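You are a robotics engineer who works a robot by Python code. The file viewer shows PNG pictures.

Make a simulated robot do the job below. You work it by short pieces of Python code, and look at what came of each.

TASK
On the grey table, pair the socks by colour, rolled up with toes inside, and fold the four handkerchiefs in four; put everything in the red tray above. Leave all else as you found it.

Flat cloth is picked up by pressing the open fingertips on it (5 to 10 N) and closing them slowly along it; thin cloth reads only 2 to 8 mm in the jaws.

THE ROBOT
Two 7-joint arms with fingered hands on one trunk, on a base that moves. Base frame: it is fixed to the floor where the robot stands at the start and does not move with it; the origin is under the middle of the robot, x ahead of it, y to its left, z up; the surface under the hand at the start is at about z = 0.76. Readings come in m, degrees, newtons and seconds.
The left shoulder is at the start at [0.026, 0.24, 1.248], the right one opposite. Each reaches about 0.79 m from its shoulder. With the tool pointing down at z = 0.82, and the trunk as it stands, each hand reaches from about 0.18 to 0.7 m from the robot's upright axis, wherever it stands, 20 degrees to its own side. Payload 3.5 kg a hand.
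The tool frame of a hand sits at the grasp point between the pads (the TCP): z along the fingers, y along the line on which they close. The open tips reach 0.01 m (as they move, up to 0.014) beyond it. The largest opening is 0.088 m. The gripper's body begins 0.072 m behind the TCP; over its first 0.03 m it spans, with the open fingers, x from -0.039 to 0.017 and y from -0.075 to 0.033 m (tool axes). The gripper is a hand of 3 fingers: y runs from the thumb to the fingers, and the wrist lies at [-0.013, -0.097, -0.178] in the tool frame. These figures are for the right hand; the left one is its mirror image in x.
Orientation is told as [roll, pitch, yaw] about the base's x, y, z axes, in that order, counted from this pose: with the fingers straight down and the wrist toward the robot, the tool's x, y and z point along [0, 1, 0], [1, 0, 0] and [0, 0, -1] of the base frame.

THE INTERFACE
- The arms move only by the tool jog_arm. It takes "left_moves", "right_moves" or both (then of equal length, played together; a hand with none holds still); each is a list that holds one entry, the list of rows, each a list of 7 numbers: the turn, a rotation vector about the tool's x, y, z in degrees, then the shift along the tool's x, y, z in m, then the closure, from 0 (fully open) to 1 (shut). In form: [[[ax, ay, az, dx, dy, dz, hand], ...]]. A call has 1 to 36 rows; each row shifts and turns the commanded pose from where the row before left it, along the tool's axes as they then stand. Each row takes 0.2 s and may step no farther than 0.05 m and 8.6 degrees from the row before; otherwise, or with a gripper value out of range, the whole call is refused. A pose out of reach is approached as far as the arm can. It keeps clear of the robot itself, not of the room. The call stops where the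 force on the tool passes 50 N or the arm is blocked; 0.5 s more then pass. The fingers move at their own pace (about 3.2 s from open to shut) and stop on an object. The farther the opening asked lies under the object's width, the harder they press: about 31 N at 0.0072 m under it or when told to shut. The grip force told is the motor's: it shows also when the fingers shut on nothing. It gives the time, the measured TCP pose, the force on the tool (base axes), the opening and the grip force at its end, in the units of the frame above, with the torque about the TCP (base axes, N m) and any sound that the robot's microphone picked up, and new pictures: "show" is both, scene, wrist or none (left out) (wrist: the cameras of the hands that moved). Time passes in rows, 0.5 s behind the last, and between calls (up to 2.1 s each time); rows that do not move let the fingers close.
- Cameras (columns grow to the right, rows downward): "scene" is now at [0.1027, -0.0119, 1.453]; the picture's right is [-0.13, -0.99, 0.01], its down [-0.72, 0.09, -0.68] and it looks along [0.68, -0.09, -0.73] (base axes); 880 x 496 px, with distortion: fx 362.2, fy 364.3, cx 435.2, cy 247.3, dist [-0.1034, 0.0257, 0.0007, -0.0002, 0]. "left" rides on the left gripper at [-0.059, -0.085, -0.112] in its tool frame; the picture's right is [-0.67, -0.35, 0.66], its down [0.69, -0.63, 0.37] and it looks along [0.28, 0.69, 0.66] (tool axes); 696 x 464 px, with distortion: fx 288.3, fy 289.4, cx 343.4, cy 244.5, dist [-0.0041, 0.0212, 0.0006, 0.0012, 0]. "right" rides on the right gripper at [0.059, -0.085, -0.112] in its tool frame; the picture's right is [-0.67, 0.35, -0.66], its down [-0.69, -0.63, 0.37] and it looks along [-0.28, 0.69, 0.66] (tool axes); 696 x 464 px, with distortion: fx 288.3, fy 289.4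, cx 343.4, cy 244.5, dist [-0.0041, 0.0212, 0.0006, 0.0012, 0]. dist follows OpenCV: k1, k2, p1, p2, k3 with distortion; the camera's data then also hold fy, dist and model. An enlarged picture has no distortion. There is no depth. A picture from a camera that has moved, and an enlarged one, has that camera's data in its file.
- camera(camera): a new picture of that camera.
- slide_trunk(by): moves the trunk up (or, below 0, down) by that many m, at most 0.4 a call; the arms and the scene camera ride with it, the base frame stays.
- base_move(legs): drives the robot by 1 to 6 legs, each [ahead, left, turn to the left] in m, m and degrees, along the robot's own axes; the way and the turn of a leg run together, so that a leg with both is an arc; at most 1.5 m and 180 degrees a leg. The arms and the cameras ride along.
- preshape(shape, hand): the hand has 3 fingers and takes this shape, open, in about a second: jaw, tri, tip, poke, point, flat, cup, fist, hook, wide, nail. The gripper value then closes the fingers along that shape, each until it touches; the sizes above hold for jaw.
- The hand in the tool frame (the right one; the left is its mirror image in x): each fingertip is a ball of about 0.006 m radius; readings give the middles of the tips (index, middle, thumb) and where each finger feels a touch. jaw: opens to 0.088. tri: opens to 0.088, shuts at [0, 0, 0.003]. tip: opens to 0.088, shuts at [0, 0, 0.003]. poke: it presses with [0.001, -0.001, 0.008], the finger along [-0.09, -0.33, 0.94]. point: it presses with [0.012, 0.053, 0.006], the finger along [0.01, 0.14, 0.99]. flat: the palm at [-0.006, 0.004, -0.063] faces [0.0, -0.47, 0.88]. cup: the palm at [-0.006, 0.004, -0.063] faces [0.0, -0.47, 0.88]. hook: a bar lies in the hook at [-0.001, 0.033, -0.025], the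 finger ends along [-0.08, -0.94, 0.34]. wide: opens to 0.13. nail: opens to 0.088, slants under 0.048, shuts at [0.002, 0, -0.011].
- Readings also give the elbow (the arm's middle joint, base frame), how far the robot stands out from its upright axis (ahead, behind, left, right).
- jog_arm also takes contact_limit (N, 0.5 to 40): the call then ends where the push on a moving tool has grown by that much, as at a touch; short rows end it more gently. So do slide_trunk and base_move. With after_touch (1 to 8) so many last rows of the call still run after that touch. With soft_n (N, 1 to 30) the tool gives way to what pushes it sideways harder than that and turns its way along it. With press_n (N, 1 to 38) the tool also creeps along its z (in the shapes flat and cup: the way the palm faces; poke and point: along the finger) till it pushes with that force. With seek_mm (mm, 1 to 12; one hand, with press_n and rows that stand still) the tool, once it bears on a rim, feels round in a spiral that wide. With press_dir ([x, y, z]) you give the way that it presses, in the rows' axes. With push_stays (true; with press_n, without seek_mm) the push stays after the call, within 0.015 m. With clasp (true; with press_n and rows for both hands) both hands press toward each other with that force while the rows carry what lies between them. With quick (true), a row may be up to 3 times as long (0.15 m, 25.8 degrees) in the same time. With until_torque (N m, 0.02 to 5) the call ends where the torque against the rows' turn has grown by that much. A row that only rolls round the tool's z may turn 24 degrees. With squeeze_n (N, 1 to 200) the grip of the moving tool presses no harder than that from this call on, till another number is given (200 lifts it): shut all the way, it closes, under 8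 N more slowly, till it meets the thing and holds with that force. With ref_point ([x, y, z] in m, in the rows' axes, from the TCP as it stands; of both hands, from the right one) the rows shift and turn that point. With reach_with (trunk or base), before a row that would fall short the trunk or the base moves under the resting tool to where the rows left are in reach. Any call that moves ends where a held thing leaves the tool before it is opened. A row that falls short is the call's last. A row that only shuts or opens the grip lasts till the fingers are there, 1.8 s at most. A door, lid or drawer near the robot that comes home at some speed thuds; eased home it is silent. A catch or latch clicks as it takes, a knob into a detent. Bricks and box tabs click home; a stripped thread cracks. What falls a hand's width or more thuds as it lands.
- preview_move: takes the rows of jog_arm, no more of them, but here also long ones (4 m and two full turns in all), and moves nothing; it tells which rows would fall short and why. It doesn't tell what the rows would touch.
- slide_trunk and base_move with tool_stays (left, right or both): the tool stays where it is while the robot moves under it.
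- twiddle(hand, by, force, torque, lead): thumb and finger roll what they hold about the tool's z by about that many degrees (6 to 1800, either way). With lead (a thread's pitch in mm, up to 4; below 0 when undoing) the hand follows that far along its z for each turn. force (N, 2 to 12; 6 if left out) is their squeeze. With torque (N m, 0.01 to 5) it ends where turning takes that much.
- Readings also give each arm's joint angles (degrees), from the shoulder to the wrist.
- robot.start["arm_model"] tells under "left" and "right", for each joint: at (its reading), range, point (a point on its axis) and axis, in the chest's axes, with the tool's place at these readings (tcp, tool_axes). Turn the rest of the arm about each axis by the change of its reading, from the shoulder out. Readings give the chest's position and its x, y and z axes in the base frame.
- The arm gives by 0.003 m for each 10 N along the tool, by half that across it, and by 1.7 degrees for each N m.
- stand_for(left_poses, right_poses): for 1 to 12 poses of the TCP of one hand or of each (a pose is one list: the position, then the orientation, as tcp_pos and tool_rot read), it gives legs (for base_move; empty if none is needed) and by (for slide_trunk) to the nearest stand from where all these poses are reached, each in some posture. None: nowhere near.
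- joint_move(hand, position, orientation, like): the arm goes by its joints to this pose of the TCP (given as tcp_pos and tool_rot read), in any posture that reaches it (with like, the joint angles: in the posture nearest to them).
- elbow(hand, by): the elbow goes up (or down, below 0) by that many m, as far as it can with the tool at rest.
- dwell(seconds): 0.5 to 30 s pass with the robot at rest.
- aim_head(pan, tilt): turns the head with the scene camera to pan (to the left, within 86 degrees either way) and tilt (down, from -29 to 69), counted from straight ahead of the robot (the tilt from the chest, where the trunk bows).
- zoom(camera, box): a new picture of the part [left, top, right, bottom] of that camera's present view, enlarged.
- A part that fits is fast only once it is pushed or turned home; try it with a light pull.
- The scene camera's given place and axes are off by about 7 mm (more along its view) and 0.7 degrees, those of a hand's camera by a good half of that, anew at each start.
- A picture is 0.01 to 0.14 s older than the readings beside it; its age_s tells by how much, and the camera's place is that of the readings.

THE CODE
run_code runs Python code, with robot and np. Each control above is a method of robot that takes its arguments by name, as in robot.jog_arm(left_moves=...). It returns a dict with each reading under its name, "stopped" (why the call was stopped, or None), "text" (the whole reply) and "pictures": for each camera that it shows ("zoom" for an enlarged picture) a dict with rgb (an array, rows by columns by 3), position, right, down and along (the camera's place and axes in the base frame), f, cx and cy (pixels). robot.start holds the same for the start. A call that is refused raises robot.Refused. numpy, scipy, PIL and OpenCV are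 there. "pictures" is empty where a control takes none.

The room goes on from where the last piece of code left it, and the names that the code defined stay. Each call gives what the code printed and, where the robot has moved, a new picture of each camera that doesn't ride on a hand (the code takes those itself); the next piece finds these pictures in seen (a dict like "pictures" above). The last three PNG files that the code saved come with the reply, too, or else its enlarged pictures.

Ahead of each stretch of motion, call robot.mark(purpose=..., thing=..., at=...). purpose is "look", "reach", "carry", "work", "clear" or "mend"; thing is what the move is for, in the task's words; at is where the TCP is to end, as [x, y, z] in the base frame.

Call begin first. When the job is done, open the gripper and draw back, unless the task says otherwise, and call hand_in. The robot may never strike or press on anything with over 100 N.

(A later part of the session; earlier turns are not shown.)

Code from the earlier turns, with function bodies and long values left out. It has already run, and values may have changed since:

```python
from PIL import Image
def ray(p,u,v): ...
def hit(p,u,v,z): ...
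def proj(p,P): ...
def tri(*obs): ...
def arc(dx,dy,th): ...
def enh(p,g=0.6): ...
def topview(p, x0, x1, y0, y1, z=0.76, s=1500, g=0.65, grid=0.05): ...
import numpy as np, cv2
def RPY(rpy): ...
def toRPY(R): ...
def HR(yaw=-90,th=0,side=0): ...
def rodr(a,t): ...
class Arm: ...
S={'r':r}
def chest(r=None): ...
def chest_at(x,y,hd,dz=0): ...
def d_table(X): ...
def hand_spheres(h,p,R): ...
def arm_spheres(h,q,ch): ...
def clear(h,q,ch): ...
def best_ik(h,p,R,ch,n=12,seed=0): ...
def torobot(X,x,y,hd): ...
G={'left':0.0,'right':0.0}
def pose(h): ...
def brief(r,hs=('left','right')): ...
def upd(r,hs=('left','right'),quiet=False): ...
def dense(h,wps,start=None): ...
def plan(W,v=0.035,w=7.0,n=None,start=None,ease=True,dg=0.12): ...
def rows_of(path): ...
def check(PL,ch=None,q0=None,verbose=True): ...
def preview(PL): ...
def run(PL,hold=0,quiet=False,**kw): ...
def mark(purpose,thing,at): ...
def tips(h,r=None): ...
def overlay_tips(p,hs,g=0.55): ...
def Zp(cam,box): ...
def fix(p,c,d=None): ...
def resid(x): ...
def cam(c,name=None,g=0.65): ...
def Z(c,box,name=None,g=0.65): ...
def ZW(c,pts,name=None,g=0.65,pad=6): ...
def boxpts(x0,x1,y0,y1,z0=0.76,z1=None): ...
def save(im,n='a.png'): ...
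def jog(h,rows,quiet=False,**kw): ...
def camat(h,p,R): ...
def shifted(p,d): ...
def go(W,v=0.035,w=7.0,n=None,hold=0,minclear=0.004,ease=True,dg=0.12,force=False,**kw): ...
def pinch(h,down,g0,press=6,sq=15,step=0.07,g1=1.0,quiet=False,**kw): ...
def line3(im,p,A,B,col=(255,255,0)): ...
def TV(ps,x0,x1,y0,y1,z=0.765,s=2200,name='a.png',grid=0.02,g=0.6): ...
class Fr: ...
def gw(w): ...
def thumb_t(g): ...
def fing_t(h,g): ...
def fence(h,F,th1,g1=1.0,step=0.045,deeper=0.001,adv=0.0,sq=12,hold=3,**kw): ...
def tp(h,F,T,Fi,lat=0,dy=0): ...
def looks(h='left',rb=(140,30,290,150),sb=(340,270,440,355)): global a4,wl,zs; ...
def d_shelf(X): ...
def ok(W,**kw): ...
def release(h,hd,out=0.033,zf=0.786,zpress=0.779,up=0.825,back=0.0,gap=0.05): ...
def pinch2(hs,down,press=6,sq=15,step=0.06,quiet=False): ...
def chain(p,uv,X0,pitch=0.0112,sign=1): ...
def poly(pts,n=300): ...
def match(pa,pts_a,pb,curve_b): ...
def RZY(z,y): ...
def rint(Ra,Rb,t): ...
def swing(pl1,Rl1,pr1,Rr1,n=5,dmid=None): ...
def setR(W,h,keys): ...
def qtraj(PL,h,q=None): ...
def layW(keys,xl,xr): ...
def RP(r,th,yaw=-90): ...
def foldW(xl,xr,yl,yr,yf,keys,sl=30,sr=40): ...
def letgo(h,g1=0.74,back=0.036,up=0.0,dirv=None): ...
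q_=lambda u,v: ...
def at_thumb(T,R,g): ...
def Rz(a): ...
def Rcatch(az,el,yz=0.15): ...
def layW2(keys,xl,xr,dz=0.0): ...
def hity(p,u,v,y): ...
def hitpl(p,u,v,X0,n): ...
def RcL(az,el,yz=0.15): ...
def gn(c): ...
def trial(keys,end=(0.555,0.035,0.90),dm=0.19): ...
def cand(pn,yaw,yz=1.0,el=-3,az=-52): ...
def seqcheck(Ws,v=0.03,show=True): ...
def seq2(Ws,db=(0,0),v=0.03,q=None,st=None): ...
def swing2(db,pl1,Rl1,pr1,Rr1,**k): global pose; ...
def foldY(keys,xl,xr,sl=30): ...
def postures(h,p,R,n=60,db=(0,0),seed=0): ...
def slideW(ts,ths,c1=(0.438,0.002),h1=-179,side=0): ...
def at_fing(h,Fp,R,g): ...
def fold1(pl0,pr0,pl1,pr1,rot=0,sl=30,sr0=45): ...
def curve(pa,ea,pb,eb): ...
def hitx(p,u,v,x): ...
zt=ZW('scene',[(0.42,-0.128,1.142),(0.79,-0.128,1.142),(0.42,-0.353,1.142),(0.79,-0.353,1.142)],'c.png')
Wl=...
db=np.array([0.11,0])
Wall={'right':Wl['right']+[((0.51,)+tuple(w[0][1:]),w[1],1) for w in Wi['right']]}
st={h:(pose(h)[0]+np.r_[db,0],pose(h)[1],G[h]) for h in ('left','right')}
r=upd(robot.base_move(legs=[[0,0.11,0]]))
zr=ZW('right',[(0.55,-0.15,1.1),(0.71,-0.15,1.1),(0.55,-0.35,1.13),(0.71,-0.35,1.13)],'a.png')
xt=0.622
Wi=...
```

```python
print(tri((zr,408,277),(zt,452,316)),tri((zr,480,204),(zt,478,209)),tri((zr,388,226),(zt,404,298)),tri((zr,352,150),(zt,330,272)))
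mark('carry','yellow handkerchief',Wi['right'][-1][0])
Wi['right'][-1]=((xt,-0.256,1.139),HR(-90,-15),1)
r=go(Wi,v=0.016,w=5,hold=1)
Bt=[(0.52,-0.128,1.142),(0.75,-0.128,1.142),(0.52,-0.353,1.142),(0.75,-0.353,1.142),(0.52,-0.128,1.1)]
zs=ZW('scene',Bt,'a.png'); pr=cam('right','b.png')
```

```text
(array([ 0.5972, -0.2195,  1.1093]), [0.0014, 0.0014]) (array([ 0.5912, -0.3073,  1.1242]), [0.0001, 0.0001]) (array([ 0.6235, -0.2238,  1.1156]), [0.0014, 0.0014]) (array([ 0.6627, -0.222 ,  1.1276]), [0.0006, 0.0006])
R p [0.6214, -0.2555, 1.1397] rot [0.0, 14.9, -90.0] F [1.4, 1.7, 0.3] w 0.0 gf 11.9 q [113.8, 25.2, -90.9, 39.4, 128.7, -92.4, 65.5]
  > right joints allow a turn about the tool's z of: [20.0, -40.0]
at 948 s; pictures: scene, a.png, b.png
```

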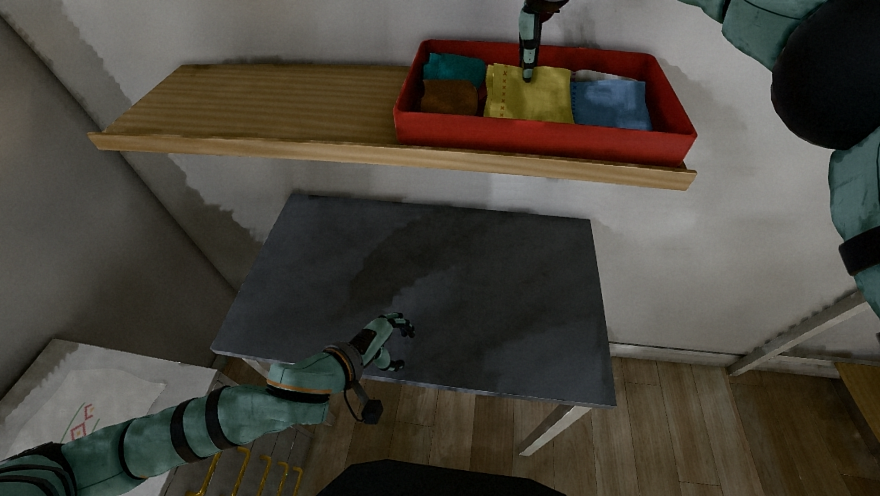

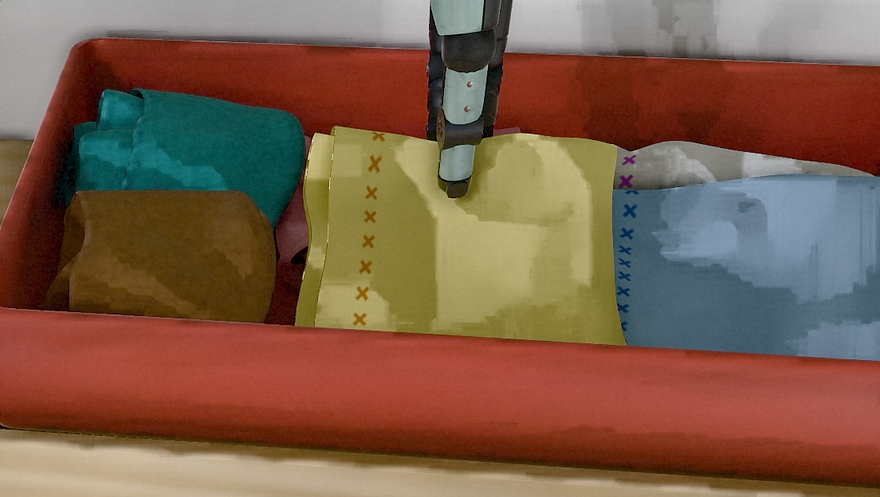

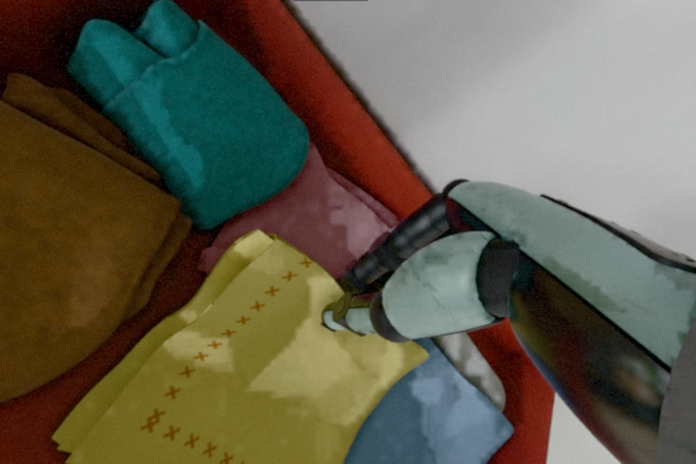

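```python
print('near corner',hit(pr,52,440,1.098).round(3),'stitch',hit(pr,152,420,1.103).round(3))
T=tips('right')[2]; print(T.round(4))
Wo={'right':[at_thumb(T+[0,-0.001,0.003],HR(-90,-13),0.82),at_thumb(T+[0,-0.008,0.008],HR(-90,-10),0.75),at_thumb(T+[0,-0.012,0.022],HR(-90,-7),0.74),((0.622,-0.255,1.195),HR(-90,-2),0.72),((0.622,-0.215,1.215),HR(-90,4),0.7)]}
print(ok(Wo,v=0.012,w=5,dg=0.09)); seq2([Wo]); print([(w[0]+w[1]@fing_t('right',w[2])).round(3) for w in Wo['right']])
mark('clear','yellow handkerchief',Wo['right'][-1][0])
r=go({'right':Wo['right'][:3]},v=0.008,w=5,dg=0.09,hold=1)
zs=ZW('scene',Bt,'a.png'); pr=cam('right','b.png')
```

```text
near corner [ 0.672 -0.151  1.098] stitch [ 0.648 -0.171  1.103]
[ 0.6191 -0.2465  1.1379]
(True, 0.047, 'every row is in reach')
 r [126  43 -97  77 112 -79  86] st13 e0.000 c0.046
[array([ 0.617, -0.275,  1.134]), array([ 0.617, -0.288,  1.14 ]), array([ 0.617, -0.293,  1.155]), array([ 0.62 , -0.273,  1.191]), array([ 0.62 , -0.234,  1.213])]
R p [0.6196, -0.2765, 1.1601] rot [0.0, 7.0, -90.0] F [0.9, 1.7, -0.3] w 0.0217 gf 0.0 q [115.2, 26.8, -91.4, 41.6, 121.7, -85.4, 64.9]
  > right joints allow a turn about the tool's z of: [20.0, -40.0]
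at 949 s; pictures: scene, a.png, b.png
```

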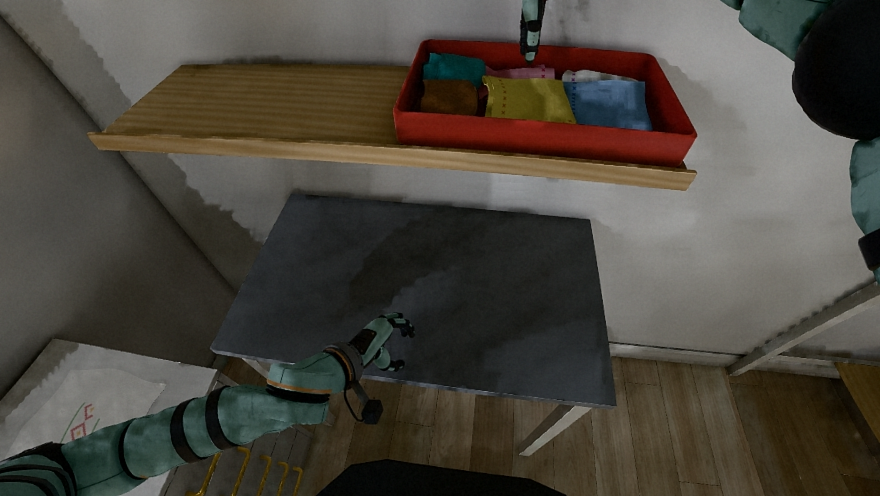

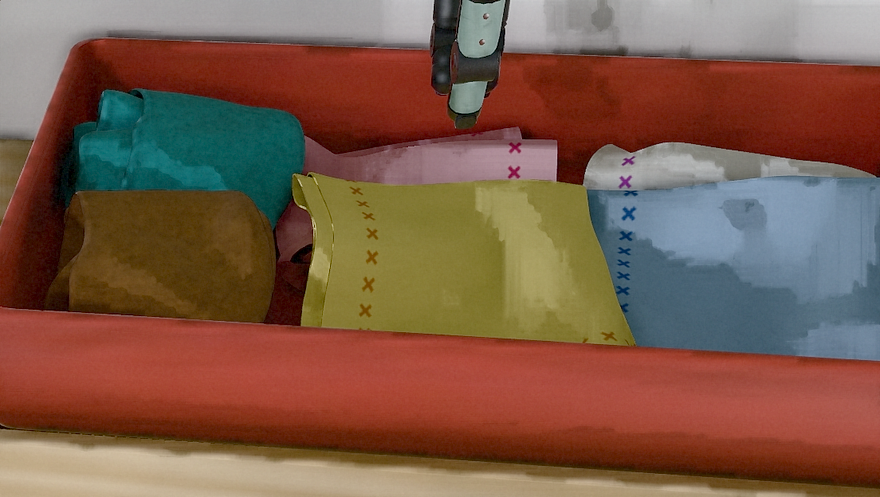

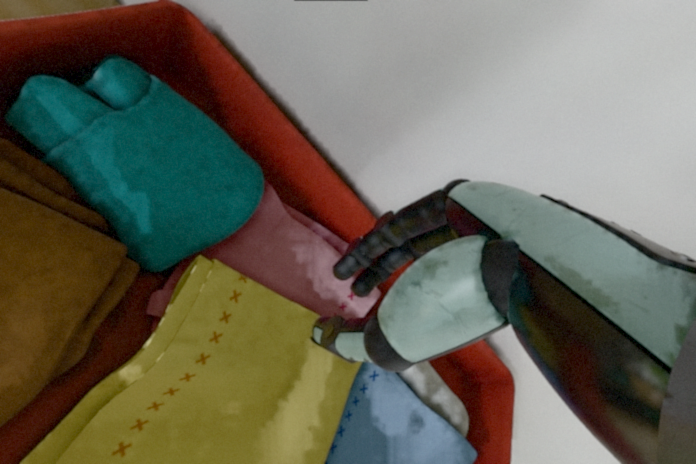

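```python
Wo={'right':[((0.62,-0.25,1.20),HR(-90,-2),0.68),((0.615,-0.185,1.245),HR(-90,2),0.55)]}
print(ok(Wo)); 
mark('clear','yellow handkerchief',Wo['right'][-1][0])
r=go(Wo,v=0.025,w=6,hold=1)
pr=cam('right','a.png'); zr=ZW('right',[(0.55,-0.14,1.1),(0.79,-0.14,1.1),(0.55,-0.35,1.13),(0.79,-0.35,1.13)],'b.png')
zs=ZW('scene',[(0.42,-0.128,1.142),(0.79,-0.128,1.142),(0.42,-0.353,1.142),(0.79,-0.353,1.142)],'c.png')
```

```text
(True, 0.047, 'every row is in reach')
R p [0.6142, -0.1846, 1.2441] rot [0.3, -2.0, -90.0] F [1.8, 0.4, 0.2] w 0.0383 gf 0.1 q [130.1, 46.4, -95.9, 80.9, 118.3, -84.1, 87.3]
  > right joints allow a turn about the tool's z of: [70.0, -100.0]
at 951 s; pictures: scene, a.png, b.png, c.png
```

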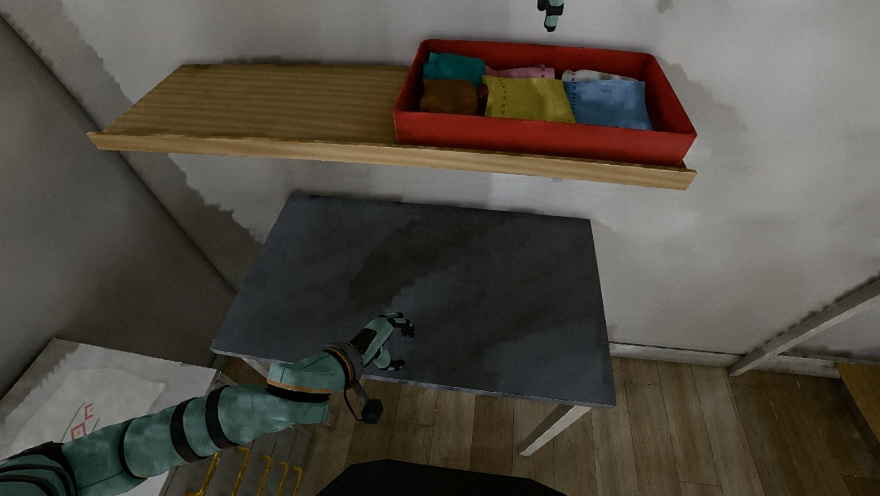

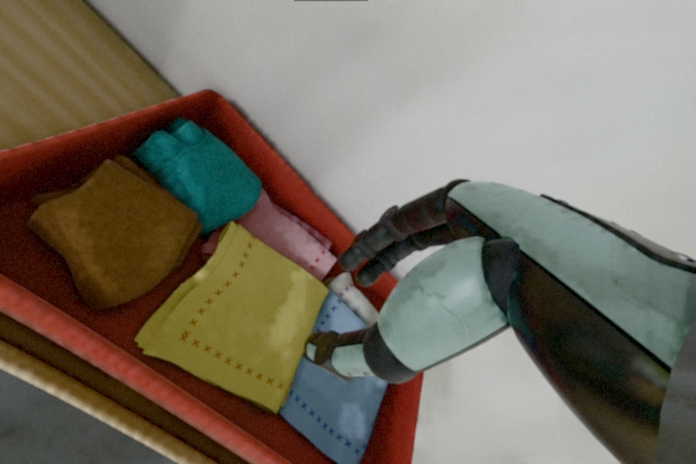

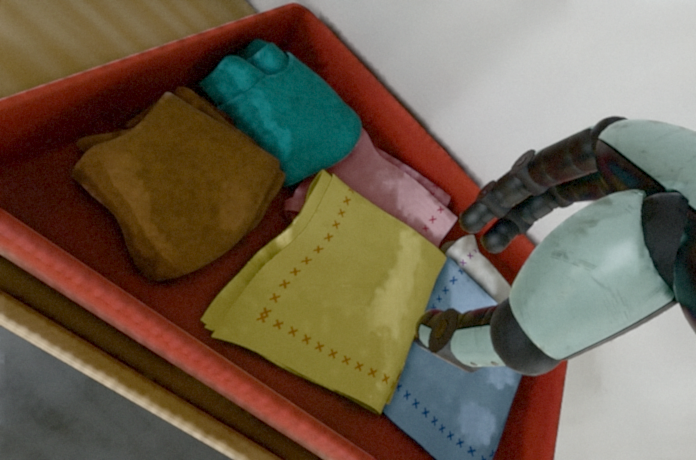

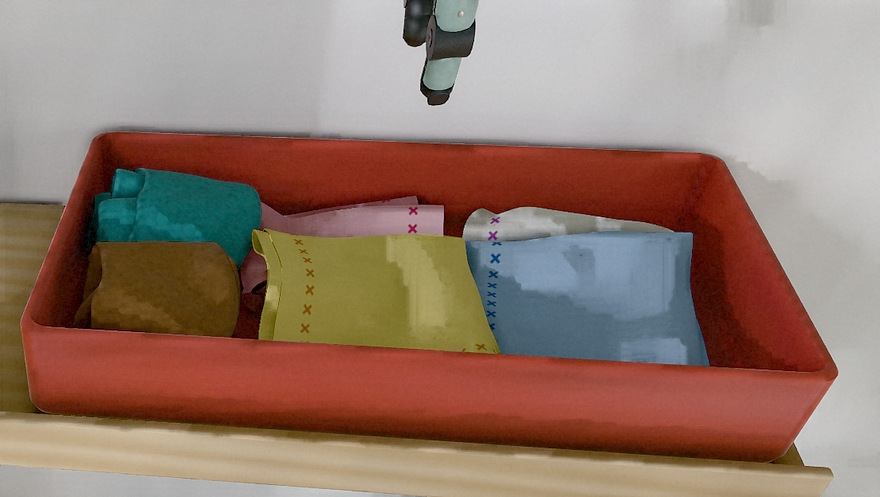

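```python
pL,RL=pose('left')
Wo={'right':[((0.60,-0.11,1.25),HR(-90,6),0.25),((0.58,-0.035,1.23),HR(-90,10),0.0)],
    'left':[(pL+[0.01,0.012,0.025],RL,0.28),(pL+[0.025,0.025,0.05],RP(-18,16,-95),0.0)]}
print(ok(Wo)); seq2([Wo])
mark('clear','hands clear of the red tray',Wo['right'][-1][0])
r=go(Wo,v=0.02,w=6,dg=0.07,hold=3)
print(r['stopped'],r['left_gripper_width'],r['right_gripper_width'])
zs=ZW('scene',[(0.42,-0.128,1.142),(0.79,-0.128,1.142),(0.42,-0.353,1.142),(0.79,-0.353,1.142)],'a.png')
pr=cam('right','b.png')
Image.fromarray(enh(robot.start['pictures']['scene'],0.65)).save('c.png')
```

```text
(True, 0.08, 'every row is in reach')
 r [ 144   65 -100  125  111  -86  116] st9 e0.000 c0.133 l [-12  27 -26 142  22 -69  56] st31 e0.000 c0.080
R p [0.5802, -0.0353, 1.2302] rot [-0.1, -9.9, -89.8] F [1.6, 0.1, 0.1] w 0.0821 gf 0.1 q [144.6, 64.9, -100.2, 125.1, 111.9, -85.4, 115.8]
L p [0.7941, 0.0578, 0.8702] rot [-18.1, -15.8, -95.0] F [0.2, -2.5, -1.8] w 0.082 gf 0.0 q [4.3, 50.4, -43.9, 143.2, 12.8, -70.6, 90.3]
  > left joints allow a turn about the tool's z of: [240.0, -60.0]
  > right joints allow a turn about the tool's z of: [70.0, -120.0]
None 0.082 0.0821
at 954 s; pictures: scene, a.png, b.png, c.png
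```

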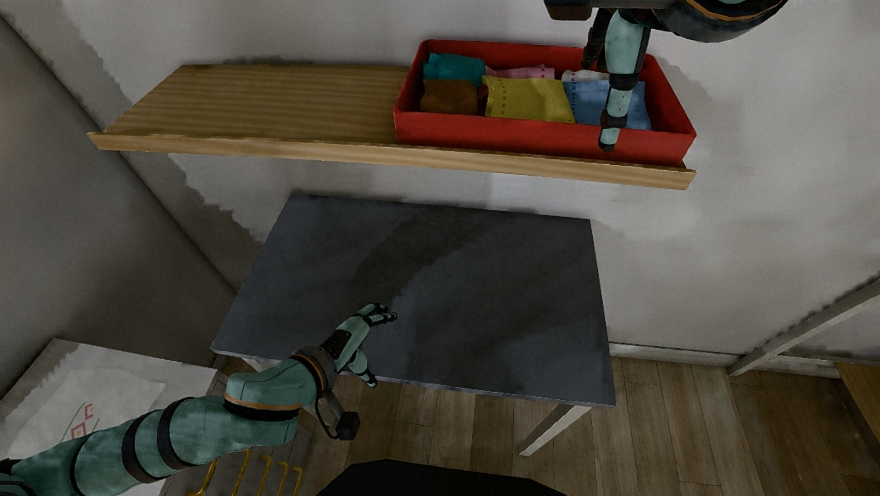

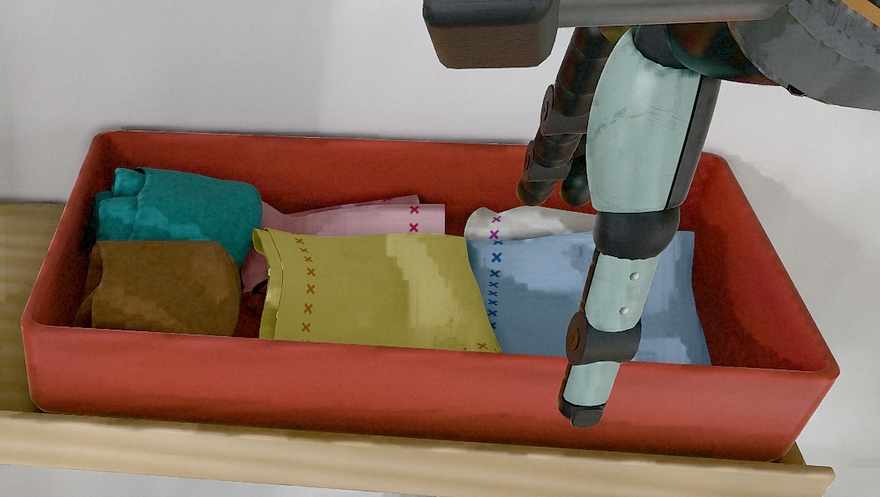

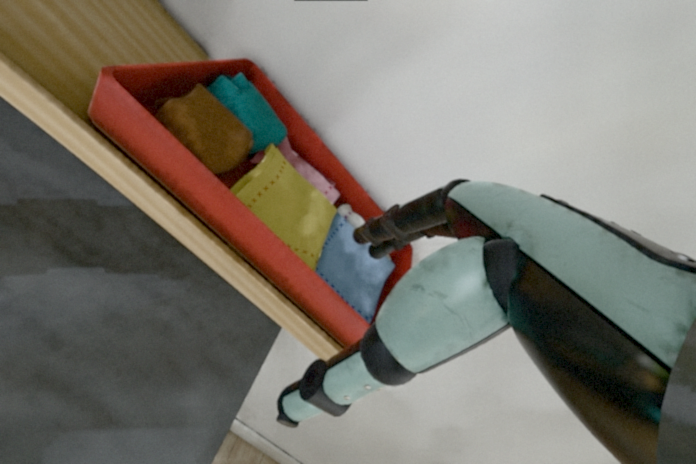

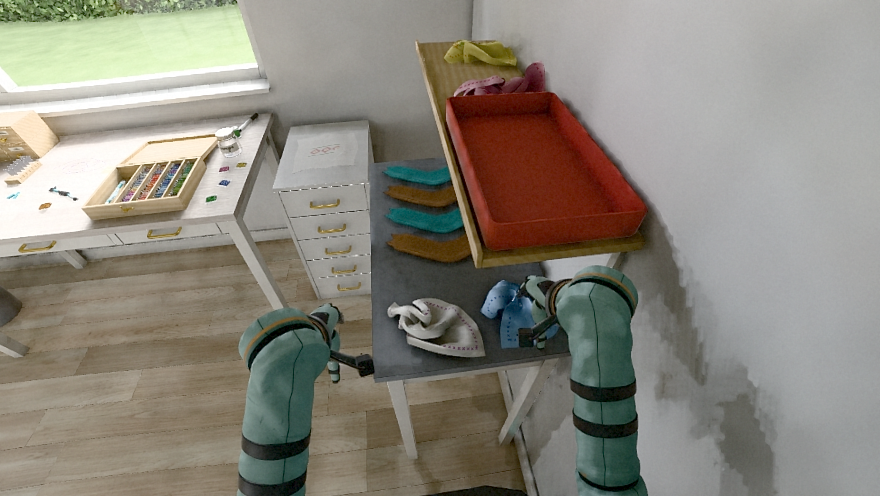

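Request:
hand_in()

```text
Handed in.
```

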